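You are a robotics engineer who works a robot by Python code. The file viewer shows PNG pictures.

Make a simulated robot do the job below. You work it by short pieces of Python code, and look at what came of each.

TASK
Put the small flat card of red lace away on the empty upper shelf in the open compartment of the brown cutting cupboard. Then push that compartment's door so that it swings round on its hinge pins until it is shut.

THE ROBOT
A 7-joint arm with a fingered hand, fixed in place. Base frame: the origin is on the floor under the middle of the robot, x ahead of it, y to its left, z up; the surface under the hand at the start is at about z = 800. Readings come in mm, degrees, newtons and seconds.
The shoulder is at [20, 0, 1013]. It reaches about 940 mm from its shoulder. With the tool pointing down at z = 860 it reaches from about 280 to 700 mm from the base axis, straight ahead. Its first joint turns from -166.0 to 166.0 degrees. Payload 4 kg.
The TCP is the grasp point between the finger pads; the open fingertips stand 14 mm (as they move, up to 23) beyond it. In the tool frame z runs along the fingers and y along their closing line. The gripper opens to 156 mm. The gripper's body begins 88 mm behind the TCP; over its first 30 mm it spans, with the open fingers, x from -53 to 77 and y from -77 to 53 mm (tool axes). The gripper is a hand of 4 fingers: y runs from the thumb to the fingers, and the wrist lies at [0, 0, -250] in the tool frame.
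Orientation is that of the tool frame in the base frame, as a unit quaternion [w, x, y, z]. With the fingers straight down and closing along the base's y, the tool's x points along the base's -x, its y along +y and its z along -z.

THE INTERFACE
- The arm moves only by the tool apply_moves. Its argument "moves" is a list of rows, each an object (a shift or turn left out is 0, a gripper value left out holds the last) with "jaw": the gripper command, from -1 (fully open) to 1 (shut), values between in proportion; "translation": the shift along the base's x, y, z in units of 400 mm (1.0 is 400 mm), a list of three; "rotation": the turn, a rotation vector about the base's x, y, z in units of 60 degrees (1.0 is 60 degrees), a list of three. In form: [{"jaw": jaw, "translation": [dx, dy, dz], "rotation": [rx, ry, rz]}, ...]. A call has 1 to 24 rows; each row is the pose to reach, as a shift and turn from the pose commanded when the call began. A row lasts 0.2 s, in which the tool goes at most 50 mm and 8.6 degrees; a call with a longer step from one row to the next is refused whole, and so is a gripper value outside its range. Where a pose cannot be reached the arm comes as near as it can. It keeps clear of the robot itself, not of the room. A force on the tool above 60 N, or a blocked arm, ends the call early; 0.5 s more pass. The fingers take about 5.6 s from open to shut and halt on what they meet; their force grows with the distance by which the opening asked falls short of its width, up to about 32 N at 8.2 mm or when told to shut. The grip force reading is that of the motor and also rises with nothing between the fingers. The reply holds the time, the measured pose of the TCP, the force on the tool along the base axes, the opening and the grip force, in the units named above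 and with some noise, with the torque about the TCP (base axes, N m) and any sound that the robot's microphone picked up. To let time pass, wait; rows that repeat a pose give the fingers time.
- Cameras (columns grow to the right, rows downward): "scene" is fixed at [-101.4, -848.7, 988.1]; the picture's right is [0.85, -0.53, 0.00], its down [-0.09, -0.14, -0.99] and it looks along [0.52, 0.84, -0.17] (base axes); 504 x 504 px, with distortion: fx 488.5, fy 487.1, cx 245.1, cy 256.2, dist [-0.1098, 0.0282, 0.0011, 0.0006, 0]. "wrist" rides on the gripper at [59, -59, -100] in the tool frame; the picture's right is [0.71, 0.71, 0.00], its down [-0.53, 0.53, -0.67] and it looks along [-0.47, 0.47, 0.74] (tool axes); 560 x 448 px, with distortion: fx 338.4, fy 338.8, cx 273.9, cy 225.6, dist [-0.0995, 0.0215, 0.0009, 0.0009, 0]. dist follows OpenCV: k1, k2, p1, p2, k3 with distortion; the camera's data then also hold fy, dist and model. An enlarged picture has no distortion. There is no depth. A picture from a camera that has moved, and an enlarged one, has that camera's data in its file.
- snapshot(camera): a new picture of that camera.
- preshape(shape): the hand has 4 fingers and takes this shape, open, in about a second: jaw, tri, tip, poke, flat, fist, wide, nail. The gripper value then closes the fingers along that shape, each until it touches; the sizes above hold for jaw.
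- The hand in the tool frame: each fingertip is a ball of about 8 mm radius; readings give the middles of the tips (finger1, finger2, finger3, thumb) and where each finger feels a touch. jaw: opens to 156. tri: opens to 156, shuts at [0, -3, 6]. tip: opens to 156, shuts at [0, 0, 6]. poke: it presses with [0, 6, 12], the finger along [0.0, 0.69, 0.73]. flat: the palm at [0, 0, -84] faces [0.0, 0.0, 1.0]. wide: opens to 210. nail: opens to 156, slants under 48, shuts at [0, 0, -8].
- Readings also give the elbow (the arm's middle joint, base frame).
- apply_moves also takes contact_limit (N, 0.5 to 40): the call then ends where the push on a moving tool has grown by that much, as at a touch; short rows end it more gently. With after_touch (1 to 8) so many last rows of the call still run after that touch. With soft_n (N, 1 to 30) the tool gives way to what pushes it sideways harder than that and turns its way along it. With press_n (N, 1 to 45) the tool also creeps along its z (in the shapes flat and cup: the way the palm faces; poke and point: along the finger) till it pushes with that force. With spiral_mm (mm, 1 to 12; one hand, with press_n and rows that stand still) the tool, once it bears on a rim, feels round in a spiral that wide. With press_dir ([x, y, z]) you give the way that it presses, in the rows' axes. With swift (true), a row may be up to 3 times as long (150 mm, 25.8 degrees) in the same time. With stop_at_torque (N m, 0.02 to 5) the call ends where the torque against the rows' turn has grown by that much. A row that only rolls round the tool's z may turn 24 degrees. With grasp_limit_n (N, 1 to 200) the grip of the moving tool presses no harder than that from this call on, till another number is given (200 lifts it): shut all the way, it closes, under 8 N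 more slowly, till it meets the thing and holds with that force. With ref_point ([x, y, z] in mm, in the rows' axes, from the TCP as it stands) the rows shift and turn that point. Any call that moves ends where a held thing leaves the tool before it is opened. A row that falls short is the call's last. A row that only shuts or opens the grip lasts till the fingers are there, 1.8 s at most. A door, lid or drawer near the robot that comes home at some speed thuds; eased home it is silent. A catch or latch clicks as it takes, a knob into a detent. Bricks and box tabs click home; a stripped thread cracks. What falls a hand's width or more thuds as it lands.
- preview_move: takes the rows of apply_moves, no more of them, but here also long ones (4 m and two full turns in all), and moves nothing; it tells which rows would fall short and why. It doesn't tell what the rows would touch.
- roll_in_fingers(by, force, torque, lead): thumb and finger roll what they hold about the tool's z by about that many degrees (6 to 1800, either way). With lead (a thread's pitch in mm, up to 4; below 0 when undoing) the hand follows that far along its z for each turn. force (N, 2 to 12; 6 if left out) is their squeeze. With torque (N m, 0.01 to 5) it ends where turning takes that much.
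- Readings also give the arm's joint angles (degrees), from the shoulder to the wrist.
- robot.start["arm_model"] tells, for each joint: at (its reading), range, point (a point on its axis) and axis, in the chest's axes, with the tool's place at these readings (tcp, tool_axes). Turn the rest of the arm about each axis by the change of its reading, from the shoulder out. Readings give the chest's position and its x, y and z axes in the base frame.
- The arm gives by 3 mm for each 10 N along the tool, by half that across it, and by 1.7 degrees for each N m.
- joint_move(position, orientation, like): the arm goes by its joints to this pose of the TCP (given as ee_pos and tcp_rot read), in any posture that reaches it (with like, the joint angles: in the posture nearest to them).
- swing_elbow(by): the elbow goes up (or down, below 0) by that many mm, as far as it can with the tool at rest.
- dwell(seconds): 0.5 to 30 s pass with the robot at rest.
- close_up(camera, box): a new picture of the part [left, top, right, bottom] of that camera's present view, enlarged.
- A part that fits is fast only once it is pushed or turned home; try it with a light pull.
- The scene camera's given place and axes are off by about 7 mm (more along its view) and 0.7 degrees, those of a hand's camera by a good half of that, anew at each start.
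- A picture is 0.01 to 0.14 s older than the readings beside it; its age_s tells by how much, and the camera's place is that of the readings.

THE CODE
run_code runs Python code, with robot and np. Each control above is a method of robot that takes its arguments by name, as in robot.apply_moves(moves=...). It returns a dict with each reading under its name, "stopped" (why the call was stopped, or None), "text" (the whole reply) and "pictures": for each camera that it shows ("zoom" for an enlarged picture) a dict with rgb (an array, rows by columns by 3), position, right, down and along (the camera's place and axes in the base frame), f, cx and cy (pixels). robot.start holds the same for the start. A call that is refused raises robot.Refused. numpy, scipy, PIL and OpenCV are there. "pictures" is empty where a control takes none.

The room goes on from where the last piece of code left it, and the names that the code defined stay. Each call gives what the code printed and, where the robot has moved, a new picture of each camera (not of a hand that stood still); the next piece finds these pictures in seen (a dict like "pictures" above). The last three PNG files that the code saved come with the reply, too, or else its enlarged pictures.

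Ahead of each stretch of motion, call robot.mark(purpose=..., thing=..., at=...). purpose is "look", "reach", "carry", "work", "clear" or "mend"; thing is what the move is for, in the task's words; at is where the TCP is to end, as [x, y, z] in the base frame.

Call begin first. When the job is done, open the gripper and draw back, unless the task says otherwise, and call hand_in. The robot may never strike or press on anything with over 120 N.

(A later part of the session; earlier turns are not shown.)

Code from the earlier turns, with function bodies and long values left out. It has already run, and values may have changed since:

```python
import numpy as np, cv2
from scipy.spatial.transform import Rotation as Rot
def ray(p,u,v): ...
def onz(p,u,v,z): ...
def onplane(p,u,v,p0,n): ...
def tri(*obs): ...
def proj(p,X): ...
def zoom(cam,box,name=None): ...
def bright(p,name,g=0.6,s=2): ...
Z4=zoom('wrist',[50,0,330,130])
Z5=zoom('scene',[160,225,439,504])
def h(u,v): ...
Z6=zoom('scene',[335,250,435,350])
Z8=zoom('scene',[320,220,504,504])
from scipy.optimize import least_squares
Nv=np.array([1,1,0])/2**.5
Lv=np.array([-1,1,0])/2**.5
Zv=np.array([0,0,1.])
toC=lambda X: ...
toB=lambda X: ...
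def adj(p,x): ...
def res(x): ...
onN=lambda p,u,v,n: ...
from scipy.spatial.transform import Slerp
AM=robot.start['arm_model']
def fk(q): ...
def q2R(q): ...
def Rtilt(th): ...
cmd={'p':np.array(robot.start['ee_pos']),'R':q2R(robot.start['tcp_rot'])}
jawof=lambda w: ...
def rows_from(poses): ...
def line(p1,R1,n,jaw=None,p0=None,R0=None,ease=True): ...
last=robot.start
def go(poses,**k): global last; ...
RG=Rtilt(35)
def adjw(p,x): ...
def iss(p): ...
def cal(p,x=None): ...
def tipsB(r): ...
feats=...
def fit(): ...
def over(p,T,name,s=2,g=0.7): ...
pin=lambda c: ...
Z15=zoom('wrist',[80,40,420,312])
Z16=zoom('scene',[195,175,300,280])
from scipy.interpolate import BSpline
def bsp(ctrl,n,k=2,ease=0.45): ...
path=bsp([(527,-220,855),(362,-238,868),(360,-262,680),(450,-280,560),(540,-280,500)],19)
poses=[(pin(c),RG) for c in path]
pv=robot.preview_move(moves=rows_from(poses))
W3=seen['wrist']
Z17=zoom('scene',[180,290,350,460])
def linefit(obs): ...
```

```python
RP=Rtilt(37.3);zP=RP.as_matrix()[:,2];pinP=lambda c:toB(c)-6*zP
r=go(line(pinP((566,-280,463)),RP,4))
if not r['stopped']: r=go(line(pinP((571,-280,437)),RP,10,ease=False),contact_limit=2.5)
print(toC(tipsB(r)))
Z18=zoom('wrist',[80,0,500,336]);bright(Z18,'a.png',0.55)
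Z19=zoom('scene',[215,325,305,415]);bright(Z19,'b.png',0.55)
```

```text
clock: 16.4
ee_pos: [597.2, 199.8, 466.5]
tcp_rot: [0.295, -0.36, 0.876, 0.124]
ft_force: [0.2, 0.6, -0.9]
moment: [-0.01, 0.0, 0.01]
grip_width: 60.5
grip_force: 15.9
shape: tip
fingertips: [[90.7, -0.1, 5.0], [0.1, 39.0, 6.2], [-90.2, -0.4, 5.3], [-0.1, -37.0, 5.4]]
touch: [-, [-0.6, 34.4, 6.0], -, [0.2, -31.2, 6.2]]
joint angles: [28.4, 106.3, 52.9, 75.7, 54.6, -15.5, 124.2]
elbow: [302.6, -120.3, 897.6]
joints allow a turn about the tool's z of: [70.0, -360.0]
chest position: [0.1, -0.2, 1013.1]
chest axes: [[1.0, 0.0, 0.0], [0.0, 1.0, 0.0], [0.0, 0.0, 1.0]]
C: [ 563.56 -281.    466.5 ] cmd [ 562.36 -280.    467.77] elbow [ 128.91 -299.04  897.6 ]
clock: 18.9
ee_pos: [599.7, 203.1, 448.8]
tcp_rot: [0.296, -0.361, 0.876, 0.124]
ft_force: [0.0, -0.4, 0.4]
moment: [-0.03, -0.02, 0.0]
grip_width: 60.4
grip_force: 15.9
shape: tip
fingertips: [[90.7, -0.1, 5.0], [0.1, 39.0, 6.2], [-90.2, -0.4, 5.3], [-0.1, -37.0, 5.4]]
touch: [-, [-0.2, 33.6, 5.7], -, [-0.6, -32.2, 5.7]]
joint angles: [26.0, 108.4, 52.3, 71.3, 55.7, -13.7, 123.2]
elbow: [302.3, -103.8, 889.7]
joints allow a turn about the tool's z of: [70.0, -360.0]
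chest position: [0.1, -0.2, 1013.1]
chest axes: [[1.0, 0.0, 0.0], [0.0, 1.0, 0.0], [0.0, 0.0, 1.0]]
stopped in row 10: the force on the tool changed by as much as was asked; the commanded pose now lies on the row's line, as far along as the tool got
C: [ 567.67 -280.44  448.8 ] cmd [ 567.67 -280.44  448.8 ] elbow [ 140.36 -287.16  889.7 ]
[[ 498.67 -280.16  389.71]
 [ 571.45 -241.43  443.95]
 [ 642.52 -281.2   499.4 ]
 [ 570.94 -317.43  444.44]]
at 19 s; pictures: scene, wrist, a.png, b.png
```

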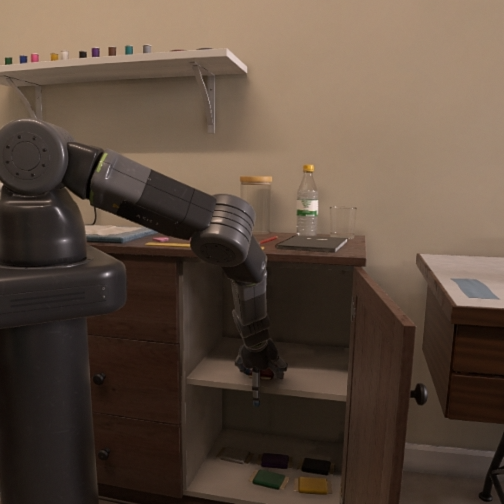

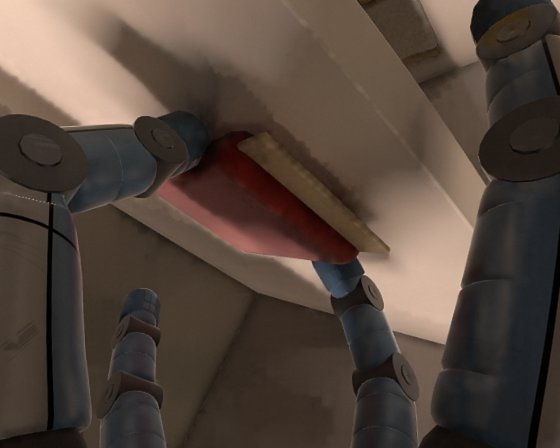

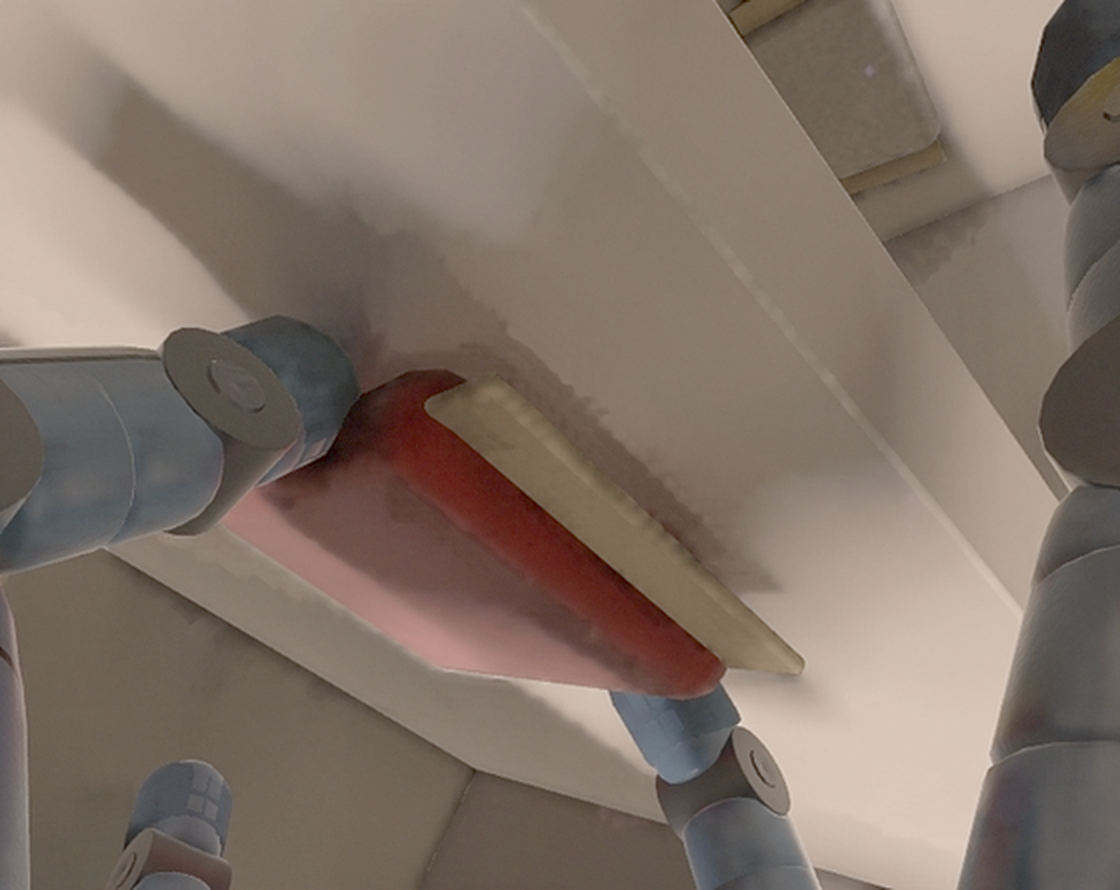

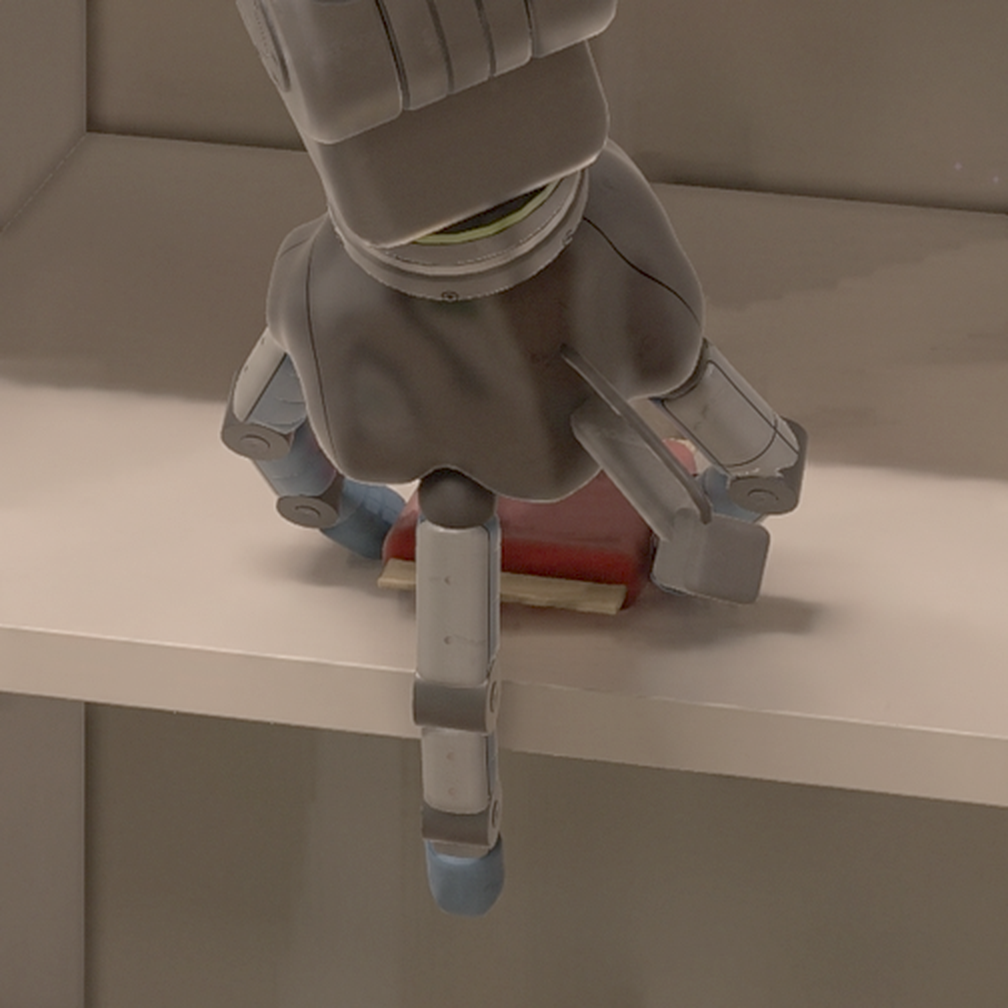

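```python
robot.mark(purpose='clear',thing='small flat card of red lace',at=[float(v) for v in pinP((390,-310,610)).round()])
r=go([(cmd['p'],cmd['R'],jawof(92))])
if r['grip_width']>85:
    path=bsp([(571,-280,444),(535,-280,500),(390,-310,610)],9)
    r=go([(pinP(c),RP) for c in path]);r4=r
Z20=zoom('scene',[215,325,305,415]);bright(Z20,'b.png',0.55)
Z21=zoom('scene',[330,250,500,420]);bright(Z21,'a.png',0.6)
```

```text
clock: 20.6
ee_pos: [598.2, 201.8, 448.9]
tcp_rot: [0.296, -0.361, 0.876, 0.124]
ft_force: [-0.3, -0.2, -0.1]
mean force: [-0.08, 0.04, 0.41]
moment: [0.01, 0.01, -0.01]
grip_width: 92.7
grip_force: 0.1
shape: tip
fingertips: [[112.8, -0.2, -11.4], [-0.1, 54.0, 6.5], [-112.1, 0.3, -9.0], [-0.5, -53.9, 6.0]]
joint angles: [26.2, 108.3, 52.2, 71.5, 55.7, -13.6, 123.2]
elbow: [307.7, -105.8, 887.7]
joints allow a turn about the tool's z of: [70.0, -360.0]
chest position: [0.1, -0.2, 1013.1]
chest axes: [[1.0, 0.0, 0.0], [0.0, 1.0, 0.0], [0.0, 0.0, 1.0]]
C: [ 565.69 -280.3   448.9 ] cmd [ 567.67 -280.44  448.8 ] elbow [ 142.76 -292.39  887.7 ]
clock: 23.0
ee_pos: [492.7, 53.8, 616.3]
tcp_rot: [0.295, -0.366, 0.875, 0.119]
ft_force: [0.2, 1.0, -0.1]
moment: [-0.01, -0.01, 0.01]
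grip_width: 92.3
grip_force: 0.1
shape: tip
fingertips: [[112.8, -0.2, -11.4], [-0.1, 54.0, 6.5], [-115.4, -0.1, -11.3], [-0.5, -53.9, 6.0]]
joint angles: [61.7, 80.9, 52.1, 118.4, 53.7, -17.7, 123.7]
elbow: [199.7, -269.9, 1042.9]
joints allow a turn about the tool's z of: [80.0, -360.0]
chest position: [0.1, -0.2, 1013.1]
chest axes: [[1.0, 0.0, 0.0], [0.0, 1.0, 0.0], [0.0, 0.0, 1.0]]
C: [ 386.43 -310.35  616.3 ] cmd [ 386.36 -310.    614.77] elbow [ -49.64 -332.06 1042.9 ]
at 23 s; pictures: scene, wrist, b.png, a.png
```

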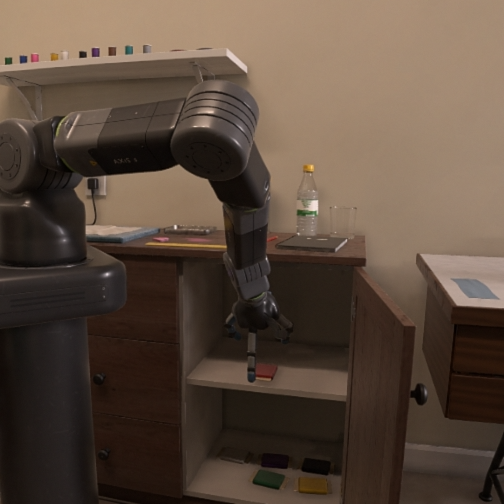

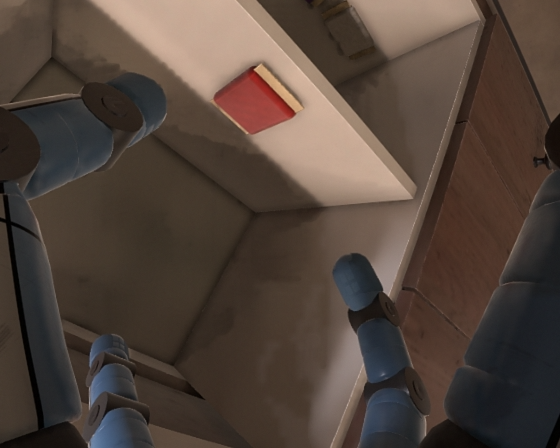

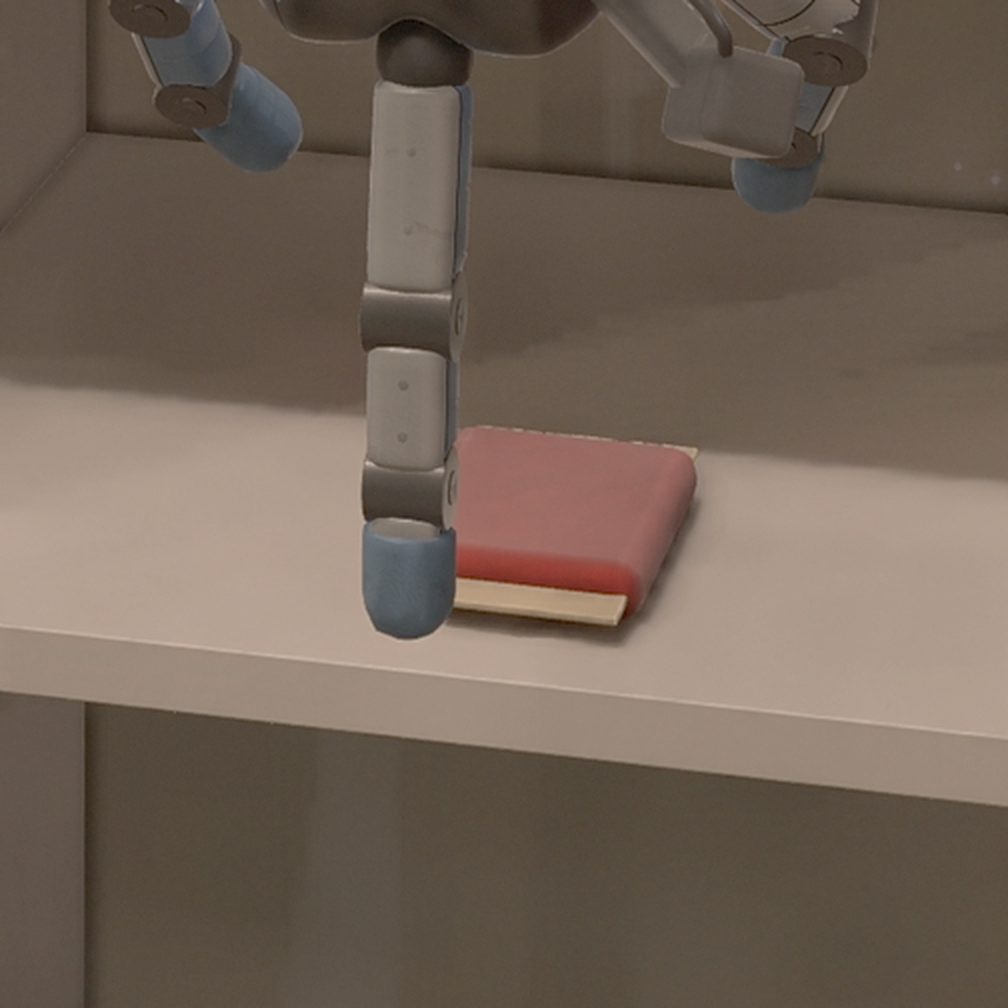

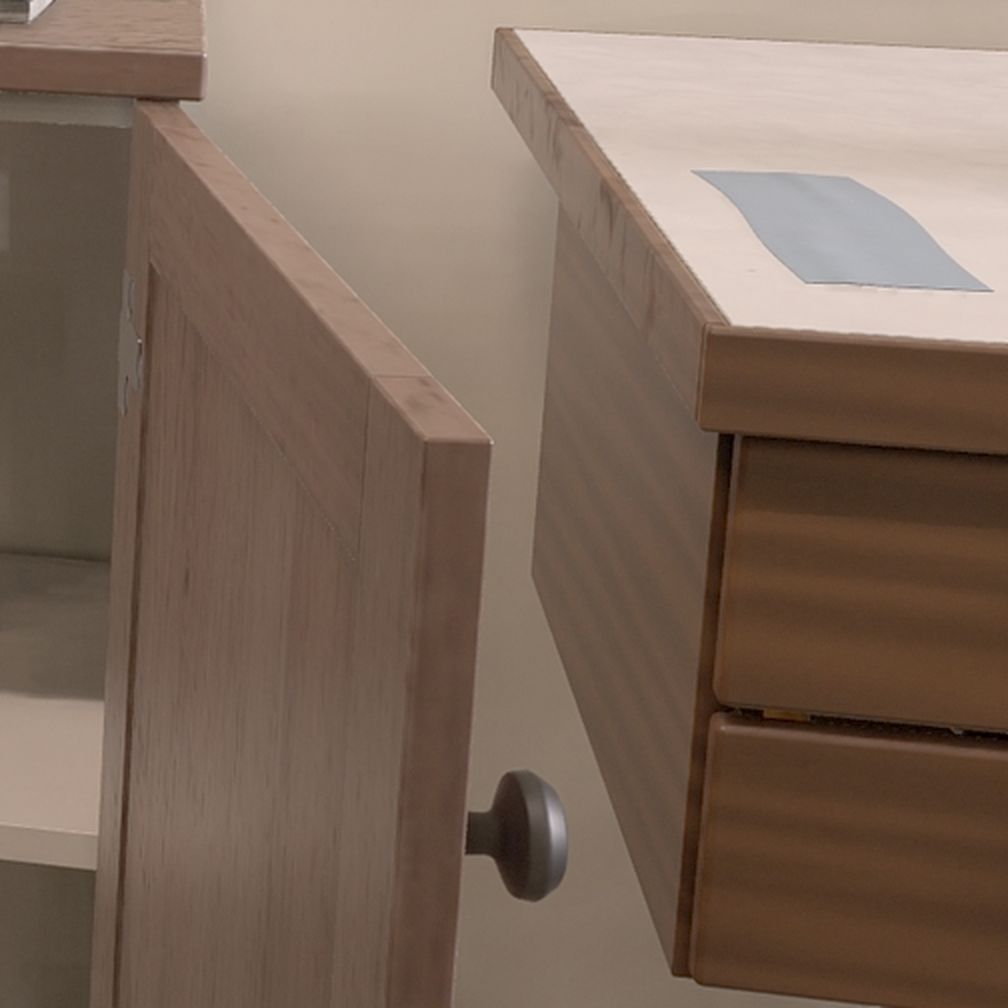

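```python
W4=seen['wrist'];bright(W4,'a.png',0.55)
feats['shelf'].append((W4,413,198));feats['shelfback']=[(W4,253,212),(W3,254,264),(Z5,*h(228,391))]
XC=fit()
print('card',[toC(onz(cal(W4),*uv,445)) for uv in [(261,65),(303,110)]],'edge',[toC(onz(cal(W4),*uv,435)) for uv in [(238,2),(413,198)]])
print('drawer gap 1',toC(tri((cal(W4),415,289),(cal(Z5),*h(70,414)))[0]),'gap 2',toC(tri((cal(W4),467,121),(cal(Z5),*h(76,702)))[0]))
print(linefit([(W4,417,290),(W4,458,322),(Z5,*h(60,414)),(Z5,*h(5,411))]))
c6=cal(Z6);c8=cal(Z8);c5=cal(Z5);c21=cal(Z21)
print('top edge',onN(c6,*h(310,85),469),'under',onN(c6,*h(305,165),469))
for z in (774,777,780):
    print(z,'door top',[toC(onz(c6,*h(*uv),z)) for uv in [(190,172),(260,172),(692,756),(808,758)]])
for z in (730,750,770,790): print('table corner',toC(onz(c21,*h(708,324),z)),toC(onz(c21,*h(497,29),z)))
print('knob',onN(c21,*h(567,835),75),onN(c21,*h(520,770),75))
```

```text
[-0.49 10.51 -2.52 -0.21 -0.44  0.43  1.33  0.44  8.37  0.18  0.19 -0.38] 13.96589543995764
FR [ 516.64 -249.37  813.64]
FL [ 516.74 -190.57  813.63]
BR [ 625.42 -249.16  809.93]
BL [ 625.58 -190.4   809.4 ]
eraser [ 565.74 -256.32  805.81]
rulerFR [ 504.89 -285.56  803.06]
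rulerBR [ 538.91 -284.75  803.62]
ptip [ 737.51 -284.88  804.58]
shelf [511.27 -81.35 436.04]
yellow [ 563.53 -378.27  101.95]
green [ 563.71 -349.7   102.4 ]
shelfback [875.74 -78.36 434.55]
card [array([ 535.97, -306.63,  445.  ]), array([ 537.32, -247.43,  445.  ])] edge [array([ 513.92, -355.99,  435.  ]), array([512.55, -79.87, 435.  ])]
drawer gap 1 [481.4  -67.32 544.5 ] gap 2 [479.7  -69.86 312.9 ]
(array([449.88, 557.36]), array([ 2.45, -2.14,  0.61, -0.93]))
top edge [ 469.   -537.44  798.9 ] under [ 469.   -537.22  779.84]
774 door top [array([ 484.16, -510.87,  774.  ]), array([ 488.82, -527.16,  774.  ]), array([  36.61, -589.61,  774.  ]), array([  40.  , -605.96,  774.  ])]
777 door top [array([ 467.87, -511.01,  777.  ]), array([ 472.47, -527.06,  777.  ]), array([  26.66, -588.63,  777.  ]), array([  30.01, -604.75,  777.  ])]
780 door top [array([ 451.58, -511.15,  780.  ]), array([ 456.11, -526.97,  780.  ]), array([  16.72, -587.65,  780.  ]), array([  20.02, -603.54,  780.  ])]
table corner [ 349.28 -712.99  730.  ] [1029.15 -712.15  730.  ]
table corner [ 269.93 -697.94  750.  ] [ 896.6  -697.16  750.  ]
table corner [ 190.58 -682.89  770.  ] [ 764.05 -682.18  770.  ]
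table corner [ 111.23 -667.84  790.  ] [ 631.5  -667.19  790.  ]
knob [  75.   -636.26  655.02] [  75.   -623.12  672.15]
at 23 s; pictures: a.png
```

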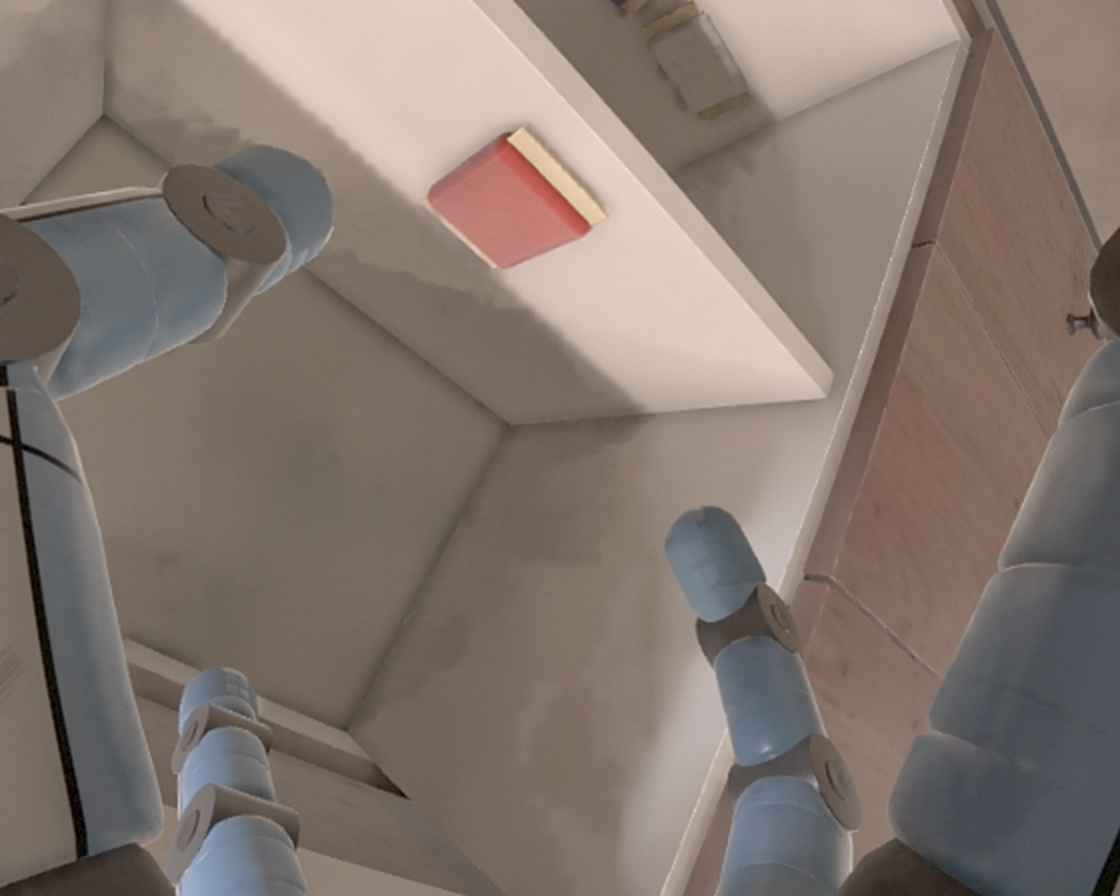

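```python
H=np.array([481.,-527.,0]);TIP=np.array([-22.,22.,15.])
def doorR(a,t,roll=0):
    a=np.radians(a);t=np.radians(t);m=np.cos(a)*Nv+np.sin(a)*Lv
    z=np.sin(t)*m-np.cos(t)*Zv;u=np.cos(t)*m+np.sin(t)*Zv;w=np.cross(z,u)
    return Rot.from_matrix(np.array([-(u+w)/2**.5,(u-w)/2**.5,z]).T)*Rot.from_euler('z',roll,degrees=True)
tiltof=lambda a:float(np.interp(a,[0,20,100],[42,38,6]))
def doorpose(a,rad=330,z=738,gap=0,roll=0):
    R=doorR(a,tiltof(a));ar=np.radians(a)
    P=H+rad*np.array([-np.sin(ar),np.cos(ar),0])-(8+gap)*np.array([np.cos(ar),np.sin(ar),0])+[0,0,z]
    return (toB(P)-R.apply(TIP),R*Rot.from_euler('z',roll,degrees=True))
for roll in (0,-90):
    ps=[doorpose(100,z=840,gap=18,roll=roll),doorpose(100,gap=18,roll=roll)]+[doorpose(a,roll=roll) for a in range(100,-1,-10)]
    pv=robot.preview_move(moves=rows_from(ps));print(roll,pv['text'],np.degrees((ps[0][1]*cmd['R'].inv()).magnitude()))
print([toC(p[0]) for p in ps])
# own estimate of the joints
def ik(p,R,q0):
    def f(q):
        P,M=fk(q);return np.r_[P[-1]-p,200*(Rot.from_matrix(M)*R.inv()).as_rotvec(),0.02*(q-q0)]
    return least_squares(f,q0).x
ps=[doorpose(100,z=840,gap=18),doorpose(100,gap=18)]+[doorpose(a) for a in range(100,-1,-10)]
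q=np.array(last['joint angles'])
for p in line(*ps[0],6)+ps:
    q=ik(p[0],p[1],q);print(q.round(),toC(fk(q)[0][3]).round())
```

```text
0 every row is in reach
fingertips at the last pose, as now bent (base frame): [[345.0, 180.0, 683.0], [446.0, 221.0, 750.0], [545.0, 152.0, 791.0], [460.0, 127.0, 699.0]] 64.80285916791551
-90 every row is in reach
fingertips at the last pose, as now bent (base frame): [[460.0, 66.0, 683.0], [406.0, 181.0, 699.0], [430.0, 266.0, 791.0], [500.0, 167.0, 750.0]] 145.16040679507006
[array([ 166.17, -641.93,  851.67]), array([ 166.17, -641.93,  749.67]), array([ 163.05, -624.2 ,  749.67]), array([ 151.  , -568.24,  747.37]), array([ 148.75, -510.88,  745.03]), array([ 156.46, -453.81,  742.65]), array([ 173.98, -398.78,  740.25]), array([ 200.86, -347.47,  737.84]), array([ 236.37, -301.49,  735.43]), array([ 279.47, -262.3 ,  733.04]), array([ 328.9 , -231.18,  730.67]), array([ 382.85, -209.22,  729.49]), array([ 439.84, -197.  ,  728.33])]
[ 44.  57.  32. 115.  53.   7. 139.] [  37. -305. 1163.]
[ 33.  47.  15. 106.  37.  27. 152.] [  79. -270. 1208.]
[ 29.  45.   6.  93.  23.  45. 155.] [  87. -262. 1215.]
[ 29.  49.   1.  76.  13.  61. 151.] [  89. -272. 1200.]
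[ 30.  55.  -1.  57.   7.  75. 144.] [  90. -292. 1170.]
[ 31.  63.  -3.  37.   3.  86. 138.] [  89. -312. 1128.]
[ 31.  63.  -3.  37.   3.  86. 138.] [  89. -312. 1128.]
[ 31.  70.  -3.  41.   3.  75. 137.] [  92. -323. 1092.]
[ 30.  64.  -3.  51.   3.  71. 137.] [  92. -314. 1122.]
[ 30.  56.  -4.  68.   6.  66. 145.] [  88. -295. 1166.]
[ 29.  49.  -5.  82.  10.  62. 152.] [  85. -275. 1198.]
[ 29.  44.  -4.  94.  15.  59. 158.] [  81. -257. 1223.]
[ 29.  39.  -3. 105.  21.  55. 163.] [  78. -239. 1243.]
[ 28.  35.  -1. 115.  29.  50. 168.] [  75. -223. 1258.]
[ 29.  32.   3. 124.  40.  43. 170.] [  73. -211. 1269.]
[ 30.  31.   9. 131.  55.  36. 168.] [  73. -205. 1273.]
[ 30.  32.  18. 136.  78.  29. 159.] [  77. -208. 1270.]
[ 20.  33.  18. 138. 111.  27. 145.] [ 113. -196. 1267.]
[  4.  34.  14. 136. 140.  29. 136.] [ 161. -169. 1262.]
at 23 s; pictures: scene, wrist
```

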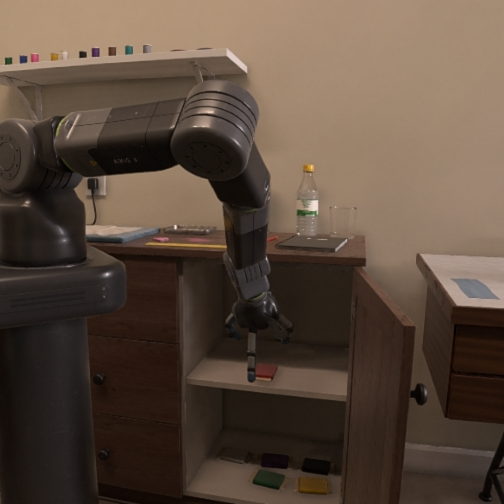

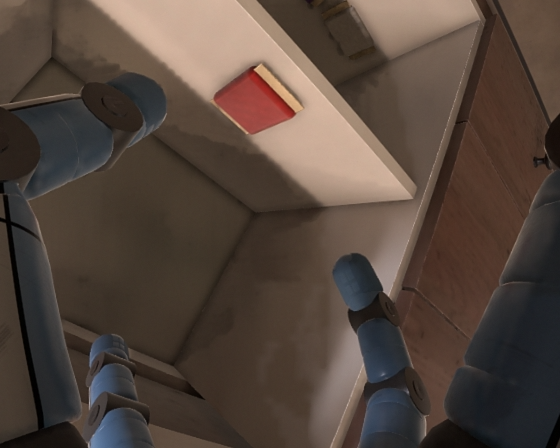

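```python
pA,RA=doorpose(100,z=812,gap=22)
cA=toC(pA);c0=toC(cmd['p'])
path=bsp([c0,(310,-350,800),(215,-520,865),(cA[0]+5,cA[1]+12,858),cA],16)
sl=Slerp([0,1],Rot.concatenate([cmd['R'],RA]))
def midR(t):
    # lean comes upright first, yaw follows
    lean=Rot.from_rotvec(np.radians(-37.3*max(0,1-t/0.55))*Lv)
    yaw=Rot.from_euler('z',55*t,degrees=True)
    Rv=yaw*Rtilt(0)
    end=Rot.from_rotvec((RA*(Rot.from_euler('z',55,degrees=True)*Rtilt(0)).inv()).as_rotvec()*max(0,(t-0.55)/0.45))
    return end*lean*Rv
print(np.degrees((midR(0)*cmd['R'].inv()).magnitude()),np.degrees((midR(1)*RA.inv()).magnitude()))
poses=[(toB(c),midR((i+1)/16)) for i,c in enumerate(path)]
print(np.linalg.norm(np.diff(path,axis=0),axis=1).max())
ft=np.array([[44,0,15],[0,44,15],[-44,0,15],[0,-44,15],[59,-59,-100]])
d100=np.array([-np.sin(np.radians(100)),np.cos(np.radians(100)),0]);m100=np.array([np.cos(np.radians(100)),np.sin(np.radians(100)),0])
for p,R in poses:
    T=toC(p+R.apply(ft));s=(T-H)@m100
    dd=np.hypot(np.maximum(0,np.maximum(-s,s-18)),np.maximum(0,T[:,2]-777))-8
    w=toC(p+R.apply([0,0,-250]))
    print(toC(p).round(),'door',dd.min().round(),'maxN',T[:,0].max().round(),'wrist',w.round())
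pv=robot.preview_move(moves=rows_from(poses+[doorpose(100,gap=10)]+[doorpose(a) for a in (90,75,60,45,30,15,0)]));print(pv['text'])
```

```text
6.60491785359016e-15 1.2022467279183556e-15
36.976649139630865
[ 380. -313.  630.] door 157.0 maxN 425.0 wrist [ 244. -313.  839.]
[ 368. -320.  657.] door 149.0 maxN 414.0 wrist [ 248. -320.  876.]
[ 354. -330.  690.] door 137.0 maxN 399.0 wrist [ 250. -330.  917.]
[ 339. -342.  721.] door 126.0 maxN 384.0 wrist [ 252. -342.  956.]
[ 323. -356.  752.] door 123.0 maxN 367.0 wrist [ 254. -356.  992.]
[ 306. -373.  780.] door 112.0 maxN 350.0 wrist [ 255. -373. 1025.]
[ 289. -394.  805.] door 97.0 maxN 331.0 wrist [ 256. -394. 1053.]
[ 272. -419.  825.] door 81.0 maxN 312.0 wrist [ 257. -419. 1075.]
[ 254. -449.  838.] door 65.0 maxN 292.0 wrist [ 255. -450. 1088.]
[ 238. -481.  848.] door 55.0 maxN 274.0 wrist [ 238. -485. 1098.]
[ 221. -513.  856.] door 55.0 maxN 256.0 wrist [ 223. -521. 1106.]
[ 206. -546.  861.] door 60.0 maxN 239.0 wrist [ 208. -558. 1111.]
[ 192. -580.  861.] door 63.0 maxN 223.0 wrist [ 195. -595. 1111.]
[ 179. -614.  854.] door 56.0 maxN 212.0 wrist [ 183. -633. 1103.]
[ 170. -638.  838.] door 45.0 maxN 204.0 wrist [ 174. -660. 1087.]
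[ 167. -646.  824.] door 38.0 maxN 203.0 wrist [ 171. -672. 1072.]
every row is in reach
fingertips at the last pose, as now bent (base frame): [[345.0, 180.0, 683.0], [446.0, 221.0, 750.0], [545.0, 152.0, 791.0], [460.0, 127.0, 699.0]]
at 23 s; pictures: scene, wrist
```

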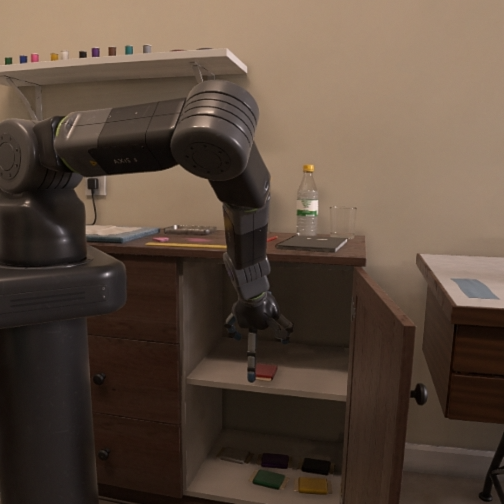

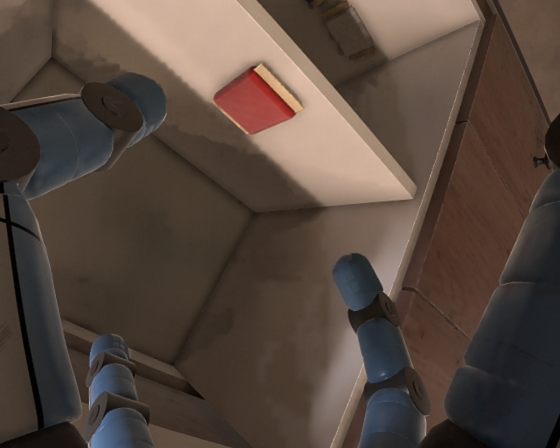

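```python
rng=np.array(AM['range'])
def ikb(p,R,q0,home=0.0):
    def f(q):
        P,M=fk(q);return np.r_[P[-1]-p,200*(Rot.from_matrix(M)*R.inv()).as_rotvec(),0.02*(q-q0),home*(q-np.array(AM['at']))]
    s=least_squares(f,np.clip(q0,rng[:,0]+.01,rng[:,1]-.01),bounds=(rng[:,0],rng[:,1]));return s.x,np.linalg.norm(s.fun[:6])
q=np.array(last['joint angles'])
for p in poses+[doorpose(100,gap=10)]+[doorpose(a) for a in range(100,-1,-10)]:
    q,e=ikb(p[0],p[1],q);print(q.round(),toC(fk(q)[0][3]).round(),round(e,1))
```

```text
[ 57.  72.  50. 119.  63. -16. 120.] [ -22. -331. 1091.] 0.0
[ 57.  66.  52. 120.  83. -18. 102.] [ -21. -320. 1125.] 0.0
[ 62.  64.  59. 121.  97. -27.  86.] [ -42. -312. 1138.] 0.0
[ 65.  62.  65. 120. 105. -36.  76.] [ -57. -304. 1150.] 0.0
[ 68.  61.  70. 119. 111. -44.  67.] [ -66. -296. 1161.] 0.0
[ 69.  59.  74. 116. 116. -52.  60.] [ -71. -289. 1170.] 0.0
[ 70.  58.  76. 111. 119. -60.  52.] [ -71. -285. 1177.] 0.0
[ 69.  58.  77. 106. 120. -67.  45.] [ -67. -285. 1180.] 0.0
[ 68.  58.  76.  99. 121. -73.  37.] [ -62. -288. 1177.] 0.0
[ 68.  60.  76.  93. 121. -77.  28.] [ -65. -292. 1168.] 0.0
[ 67.  62.  75.  86. 121. -80.  19.] [ -63. -298. 1157.] 0.0
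[ 65.  64.  75.  77. 120. -84.  10.] [ -56. -306. 1145.] 0.0
[ 62.  67.  73.  67. 119. -87.   1.] [ -41. -316. 1128.] 0.0
[ 57.  71.  72.  55. 118. -91. -10.] [ -18. -327. 1107.] 0.0
[ 53.  75.  70.  43. 116. -93. -19.] [   7. -334. 1084.] 0.0
[ 50.  78.  70.  37. 116. -94. -26.] [  23. -337. 1069.] 0.0
[ 54.  82.  68.  46. 114. -86. -22.] [  -2. -340. 1046.] 0.0
[ 56.  81.  68.  51. 114. -85. -19.] [ -16. -338. 1053.] 0.0
[ 65.  77.  68.  68. 118. -83.  -4.] [ -65. -327. 1073.] 0.0
[ 72.  74.  69.  82. 122. -80.  10.] [-101. -312. 1088.] 0.0
[ 78.  72.  69.  94. 126. -75.  24.] [-128. -296. 1100.] 0.0
[ 83.  71.  70. 105. 129. -68.  36.] [-149. -282. 1109.] 0.0
[ 86.  69.  70. 115. 131. -59.  48.] [-161. -271. 1116.] 0.0
[ 86.  68.  69. 124. 132. -48.  61.] [-162. -267. 1124.] 0.0
[ 83.  65.  66. 131. 132. -33.  74.] [-144. -273. 1138.] 0.0
[ 72.  57.  60. 136. 134. -13.  87.] [ -88. -282. 1173.] 0.0
[ 52.  47.  50. 138. 149.   7.  94.] [  11. -271. 1217.] 0.0
[ 30.  43.  40. 136. 164.  21. 101.] [  98. -242. 1233.] 0.0
at 23 s; pictures: none, as the robot has not moved
```

```python
robot.mark(purpose='reach',thing="compartment's door",at=[float(v) for v in doorpose(100)[0].round()])
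r=robot.preshape(shape='flat');print(r['fingertips'],r['grip_width'],toC(r['ee_pos']))
if np.abs(np.array(r['fingertips'])[:,:2]).max()<55:
    r=go(poses);r5=r;print(toC(tipsB(r)))
```

```text
[[29.3, 4.0, 15.5], [-1.3, 28.9, 16.3], [-29.7, 3.9, 16.1], [-0.6, 21.4, -4.5]] 0.0 [ 386.58 -310.49  616.1 ]
clock: 27.9
ee_pos: [573.7, -339.3, 824.6]
tcp_rot: [0.005, 0.766, -0.641, -0.052]
ft_force: [-0.3, -0.5, -0.1]
moment: [-0.01, 0.03, 0.0]
grip_width: 0.0
grip_force: 0.1
shape: flat
fingertips: [[22.1, 3.8, 14.2], [-1.2, 29.3, 15.0], [-21.9, 3.0, 16.1], [-0.1, 22.8, -5.7]]
joint angles: [49.4, 76.0, 64.6, 37.3, 120.5, -92.3, -26.3]
elbow: [253.6, -220.8, 1076.5]
joints allow a turn about the tool's z of: [200.0, -140.0]
chest position: [0.1, -0.2, 1013.1]
chest axes: [[1.0, 0.0, 0.0], [0.0, 1.0, 0.0], [0.0, 0.0, 1.0]]
C: [ 165.75 -645.59  824.6 ] cmd [ 166.87 -645.86  823.67] elbow [  23.19 -335.45 1076.5 ]
[[ 149.72 -660.03  809.14]
 [ 142.12 -626.44  811.95]
 [ 175.51 -624.34  810.41]
 [ 147.22 -633.15  831.97]]
at 28 s; pictures: scene, wrist
```

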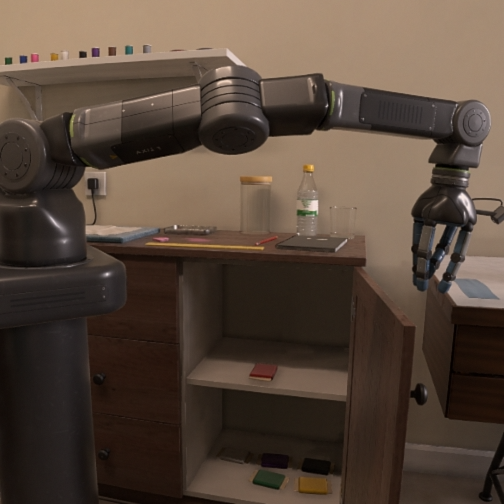

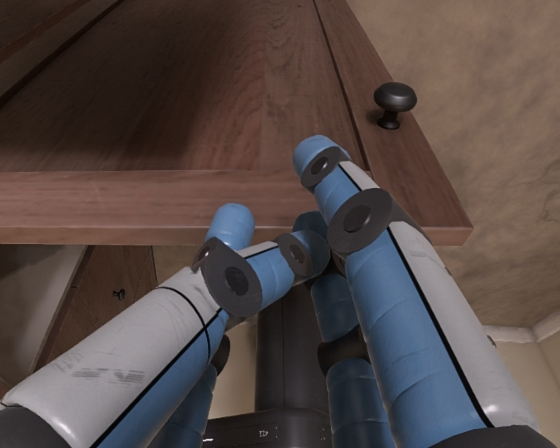

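```python
W5=seen['wrist'];bright(W5,'a.png',0.7)
print('outer corner',tri((cal(W5),472.5,227.5),(cal(Z6),*h(808,758))),toC(tri((cal(W5),472.5,227.5),(cal(Z6),*h(808,758)))[0]))
print('inner corner',toC(tri((cal(W5),463,245),(cal(Z6),*h(692,756)))[0]))
for z in (774,777):
    a=toC(onz(cal(W5),2,243,z));b=toC(onz(cal(W5),463,245,z));print(z,a,b,np.degrees(np.arctan2(-(b-a)[0],(b-a)[1])),(a-H)@m100,(b-H)@m100,(toC(onz(cal(W5),472.5,227.5,z))-H)@m100)
```

```text
outer corner (array([ 451.8, -404.4,  775.8]), [0.3, 0.3]) [  33.52 -605.42  775.8 ]
inner corner [  29.49 -589.09  776.  ]
774 [ 332.8  -530.74  774.  ] [  27.39 -587.33  774.  ] 100.49827002058382 22.05384591393137 19.3526490411711 2.133084051258113
777 [ 329.46 -535.12  777.  ] [  30.76 -590.47  777.  ] 100.49827002058382 18.318816768530297 15.676937669244595 -1.1644889236849885
at 28 s; pictures: a.png
```

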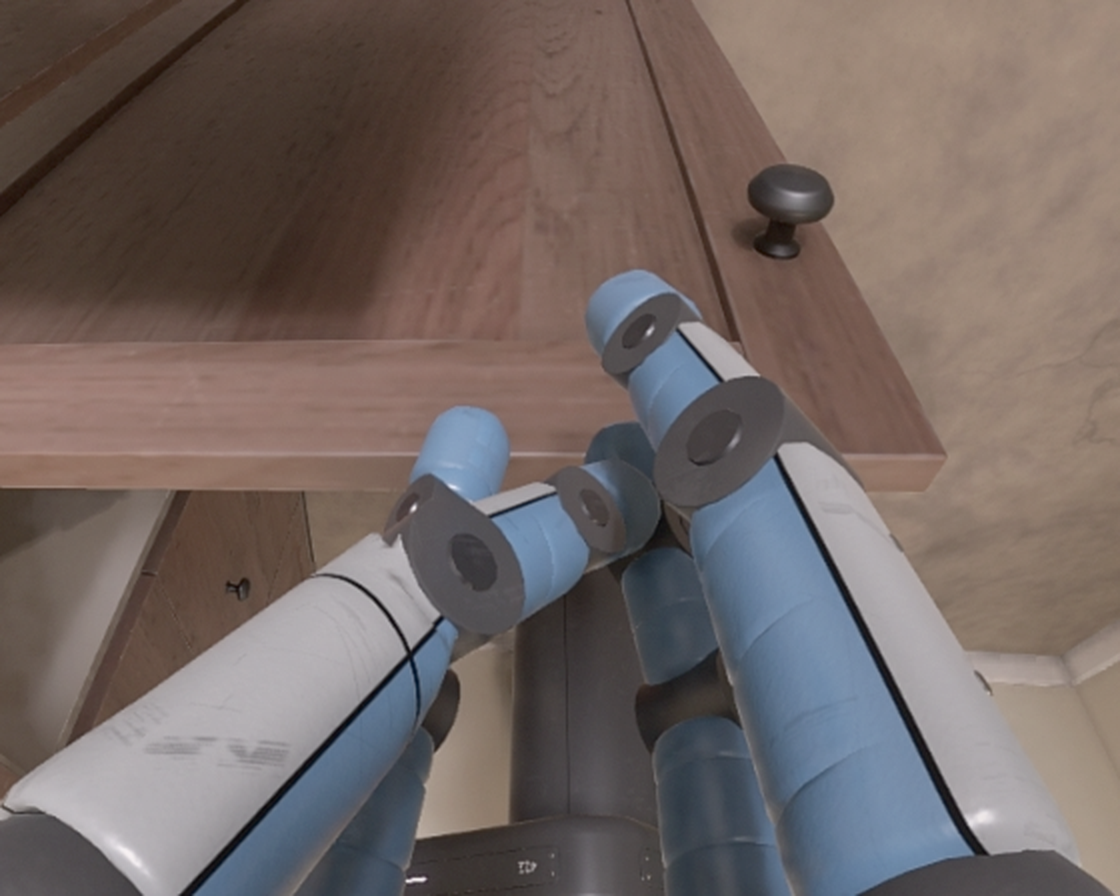

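```python
r=go(line(*doorpose(100,gap=10),6,jaw=-1.0));T=toC(tipsB(r));print(T,(T-H)@m100)
```

```text
clock: 29.6
ee_pos: [565.5, -331.6, 750.9]
tcp_rot: [0.005, 0.765, -0.642, -0.051]
ft_force: [0.6, 1.2, -0.3]
moment: [0.03, -0.02, 0.01]
grip_width: 0.0
grip_force: 0.1
shape: flat
fingertips: [[22.1, 3.8, 14.2], [-1.7, 28.2, 15.0], [-21.9, 3.0, 16.1], [-0.1, 22.8, -5.7]]
joint angles: [53.3, 79.5, 62.9, 46.6, 118.9, -83.9, -22.4]
elbow: [240.2, -240.9, 1054.7]
joints allow a turn about the tool's z of: [200.0, -150.0]
chest position: [0.1, -0.2, 1013.1]
chest axes: [[1.0, 0.0, 0.0], [0.0, 1.0, 0.0], [0.0, 0.0, 1.0]]
C: [ 165.39 -634.35  750.9 ] cmd [ 164.78 -634.05  749.67] elbow [  -0.49 -340.19 1054.7 ]
[[ 149.32 -648.77  735.47]
 [ 143.01 -615.38  738.16]
 [ 175.21 -613.16  736.67]
 [ 146.9  -621.84  758.24]] [-62.33 -28.34 -31.75 -35.38]
at 30 s; pictures: scene, wrist
```

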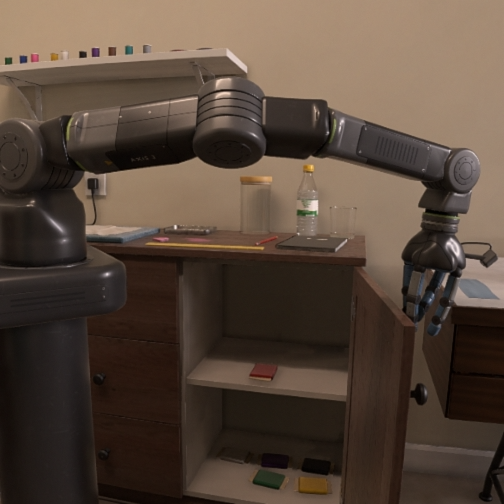

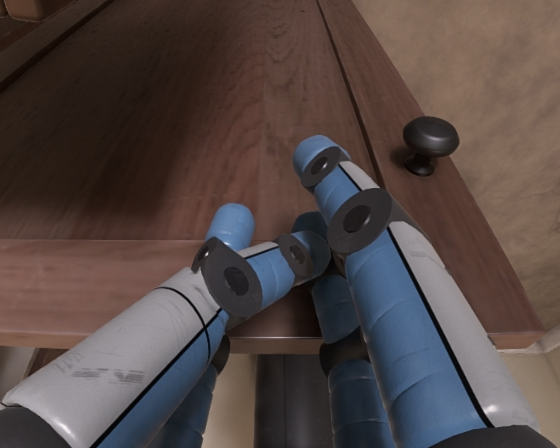

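```python
TIP=np.array([-1.7,28.2,15.]);tiltof=lambda a:float(np.interp(a,[0,20,103],[45,40,6]))
dp=lambda a,**k:doorpose(a,rad=348,**k)
w=np.r_[1.2,1.3,1.5,2.2,3.0,[3.9]*14,3.3,2.6,1.9,1.2,0.6];angs=103.3-np.cumsum(w);print(angs)
poses=[dp(a) for a in angs];print(np.linalg.norm(poses[0][0]-cmd['p']),np.degrees((poses[0][1]*cmd['R'].inv()).magnitude()))
pv=robot.preview_move(moves=rows_from(poses));print(pv['text'])
if 'every row' in pv['text']:
    robot.mark(purpose='work',thing="compartment's door",at=[float(v) for v in dp(0)[0].round()])
    r=go(poses);T=toC(tipsB(r));print(T)
```

```text
[102.1 100.8  99.3  97.1  94.1  90.2  86.3  82.4  78.5  74.6  70.7  66.8  62.9  59.   55.1  51.2  47.3  43.4  39.5  36.2  33.6  31.7  30.5  29.9]
8.11304623429983 2.1321129935446512
every row is in reach
fingertips at the last pose, as now bent (base frame): [[368.0, 23.0, 719.0], [374.0, 49.0, 738.0], [405.0, 39.0, 736.0], [373.0, 34.0, 753.0]]
clock: 34.8
ee_pos: [385.8, 19.4, 737.4]
tcp_rot: [0.152, -0.25, 0.919, 0.266]
ft_force: [0.6, -0.1, -0.1]
moment: [0.0, -0.02, 0.01]
grip_width: 0.0
grip_force: 0.1
shape: flat
fingertips: [[22.1, 3.8, 14.2], [-0.6, 28.7, 15.1], [-21.9, 3.0, 16.1], [0.5, 23.7, -6.3]]
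joint angles: [81.4, 62.2, 65.0, 130.7, 139.4, -30.0, 67.8]
elbow: [96.2, -288.8, 1151.6]
joints allow a turn about the tool's z of: [120.0, -260.0]
chest position: [0.1, -0.2, 1013.1]
chest axes: [[1.0, 0.0, 0.0], [0.0, 1.0, 0.0], [0.0, 0.0, 1.0]]
C: [ 286.52 -259.08  737.4 ] cmd [ 287.46 -258.47  737.73] elbow [-136.19 -272.24 1151.6 ]
[[ 275.31 -244.42  718.33]
 [ 298.55 -228.96  737.22]
 [ 313.72 -258.6   734.58]
 [ 286.18 -239.44  752.09]]
at 35 s; pictures: scene, wrist
```

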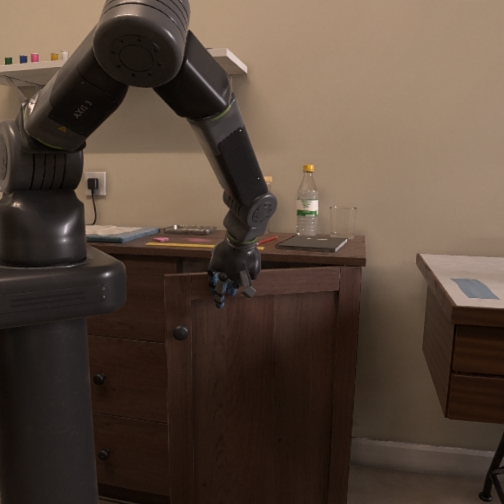

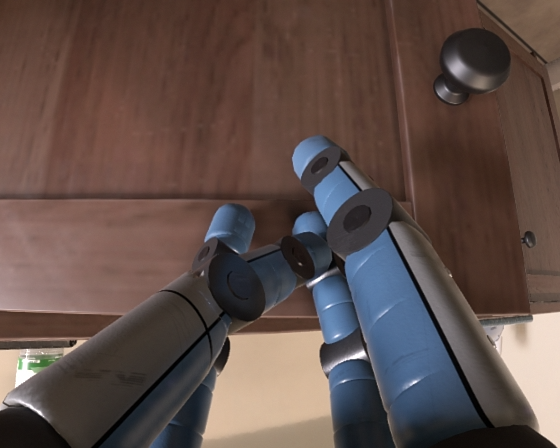

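```python
poses=[dp(a) for a in (28.4,25.8,22.5,19,15.5,12.3,9.5,7.2,5.4,4.2)]
fin=[dp(a) for a in np.arange(3.5,-1.6,-0.6)]
pv=robot.preview_move(moves=rows_from(poses+fin));print(pv['text'])
if 'every row' in pv['text']:
    r=go(poses)
    if not r['stopped']: r=go(fin,contact_limit=7)
    print(toC(tipsB(r)))
Z22=zoom('scene',[150,220,380,450]);bright(Z22,'a.png',0.55)
```

```text
every row is in reach
fingertips at the last pose, as now bent (base frame): [[449.0, 196.0, 714.0], [465.0, 214.0, 738.0], [487.0, 189.0, 735.0], [455.0, 199.0, 750.0]]
clock: 37.4
ee_pos: [440.7, 156.5, 734.3]
tcp_rot: [0.255, -0.037, 0.926, 0.274]
ft_force: [0.4, -0.4, -0.1]
moment: [-0.04, 0.02, 0.02]
grip_width: 0.0
grip_force: 0.0
shape: flat
fingertips: [[22.1, 3.8, 14.2], [-0.6, 28.7, 15.1], [-21.9, 3.0, 16.1], [0.5, 23.7, -6.3]]
joint angles: [36.9, 42.6, 40.7, 136.9, 146.4, 19.5, 109.4]
elbow: [229.7, -124.7, 1234.5]
joints allow a turn about the tool's z of: [80.0, -330.0]
chest position: [0.1, -0.2, 1013.1]
chest axes: [[1.0, 0.0, 0.0], [0.0, 1.0, 0.0], [0.0, 0.0, 1.0]]
heard: click
C: [ 422.28 -200.96  734.3 ] cmd [ 423.34 -201.09  734.13] elbow [  74.25 -250.6  1234.5 ]
clock: 39.8
ee_pos: [455.2, 175.9, 734.7]
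tcp_rot: [0.27, 0.0, 0.925, 0.268]
ft_force: [-2.3, -1.3, -0.2]
moment: [0.04, -0.02, 0.07]
grip_width: 0.0
grip_force: 0.0
shape: flat
fingertips: [[22.1, 3.8, 14.2], [-0.4, 27.0, 14.8], [-21.0, 3.3, 15.4], [-0.2, 23.0, -5.9]]
touch: [-, [-2.9, 27.7, 12.4], -, -]
joint angles: [23.4, 39.6, 32.5, 135.9, 152.5, 25.6, 115.3]
elbow: [239.7, -72.2, 1242.2]
joints allow a turn about the tool's z of: [70.0, -340.0]
chest position: [0.1, -0.2, 1013.1]
chest axes: [[1.0, 0.0, 0.0], [0.0, 1.0, 0.0001], [0.0, -0.0001, 1.0]]
stopped in row 9: the force on the tool changed by as much as was asked; the commanded pose now lies on the row's line, as far along as the tool got
C: [ 446.26 -197.49  734.7 ] cmd [ 446.26 -197.49  734.7 ] elbow [ 118.44 -220.55 1242.2 ]
[[ 447.07 -179.23  715.46]
 [ 470.46 -178.7   737.76]
 [ 469.29 -210.03  735.88]
 [ 453.78 -181.34  750.39]]
at 40 s; pictures: scene, wrist, a.png
```

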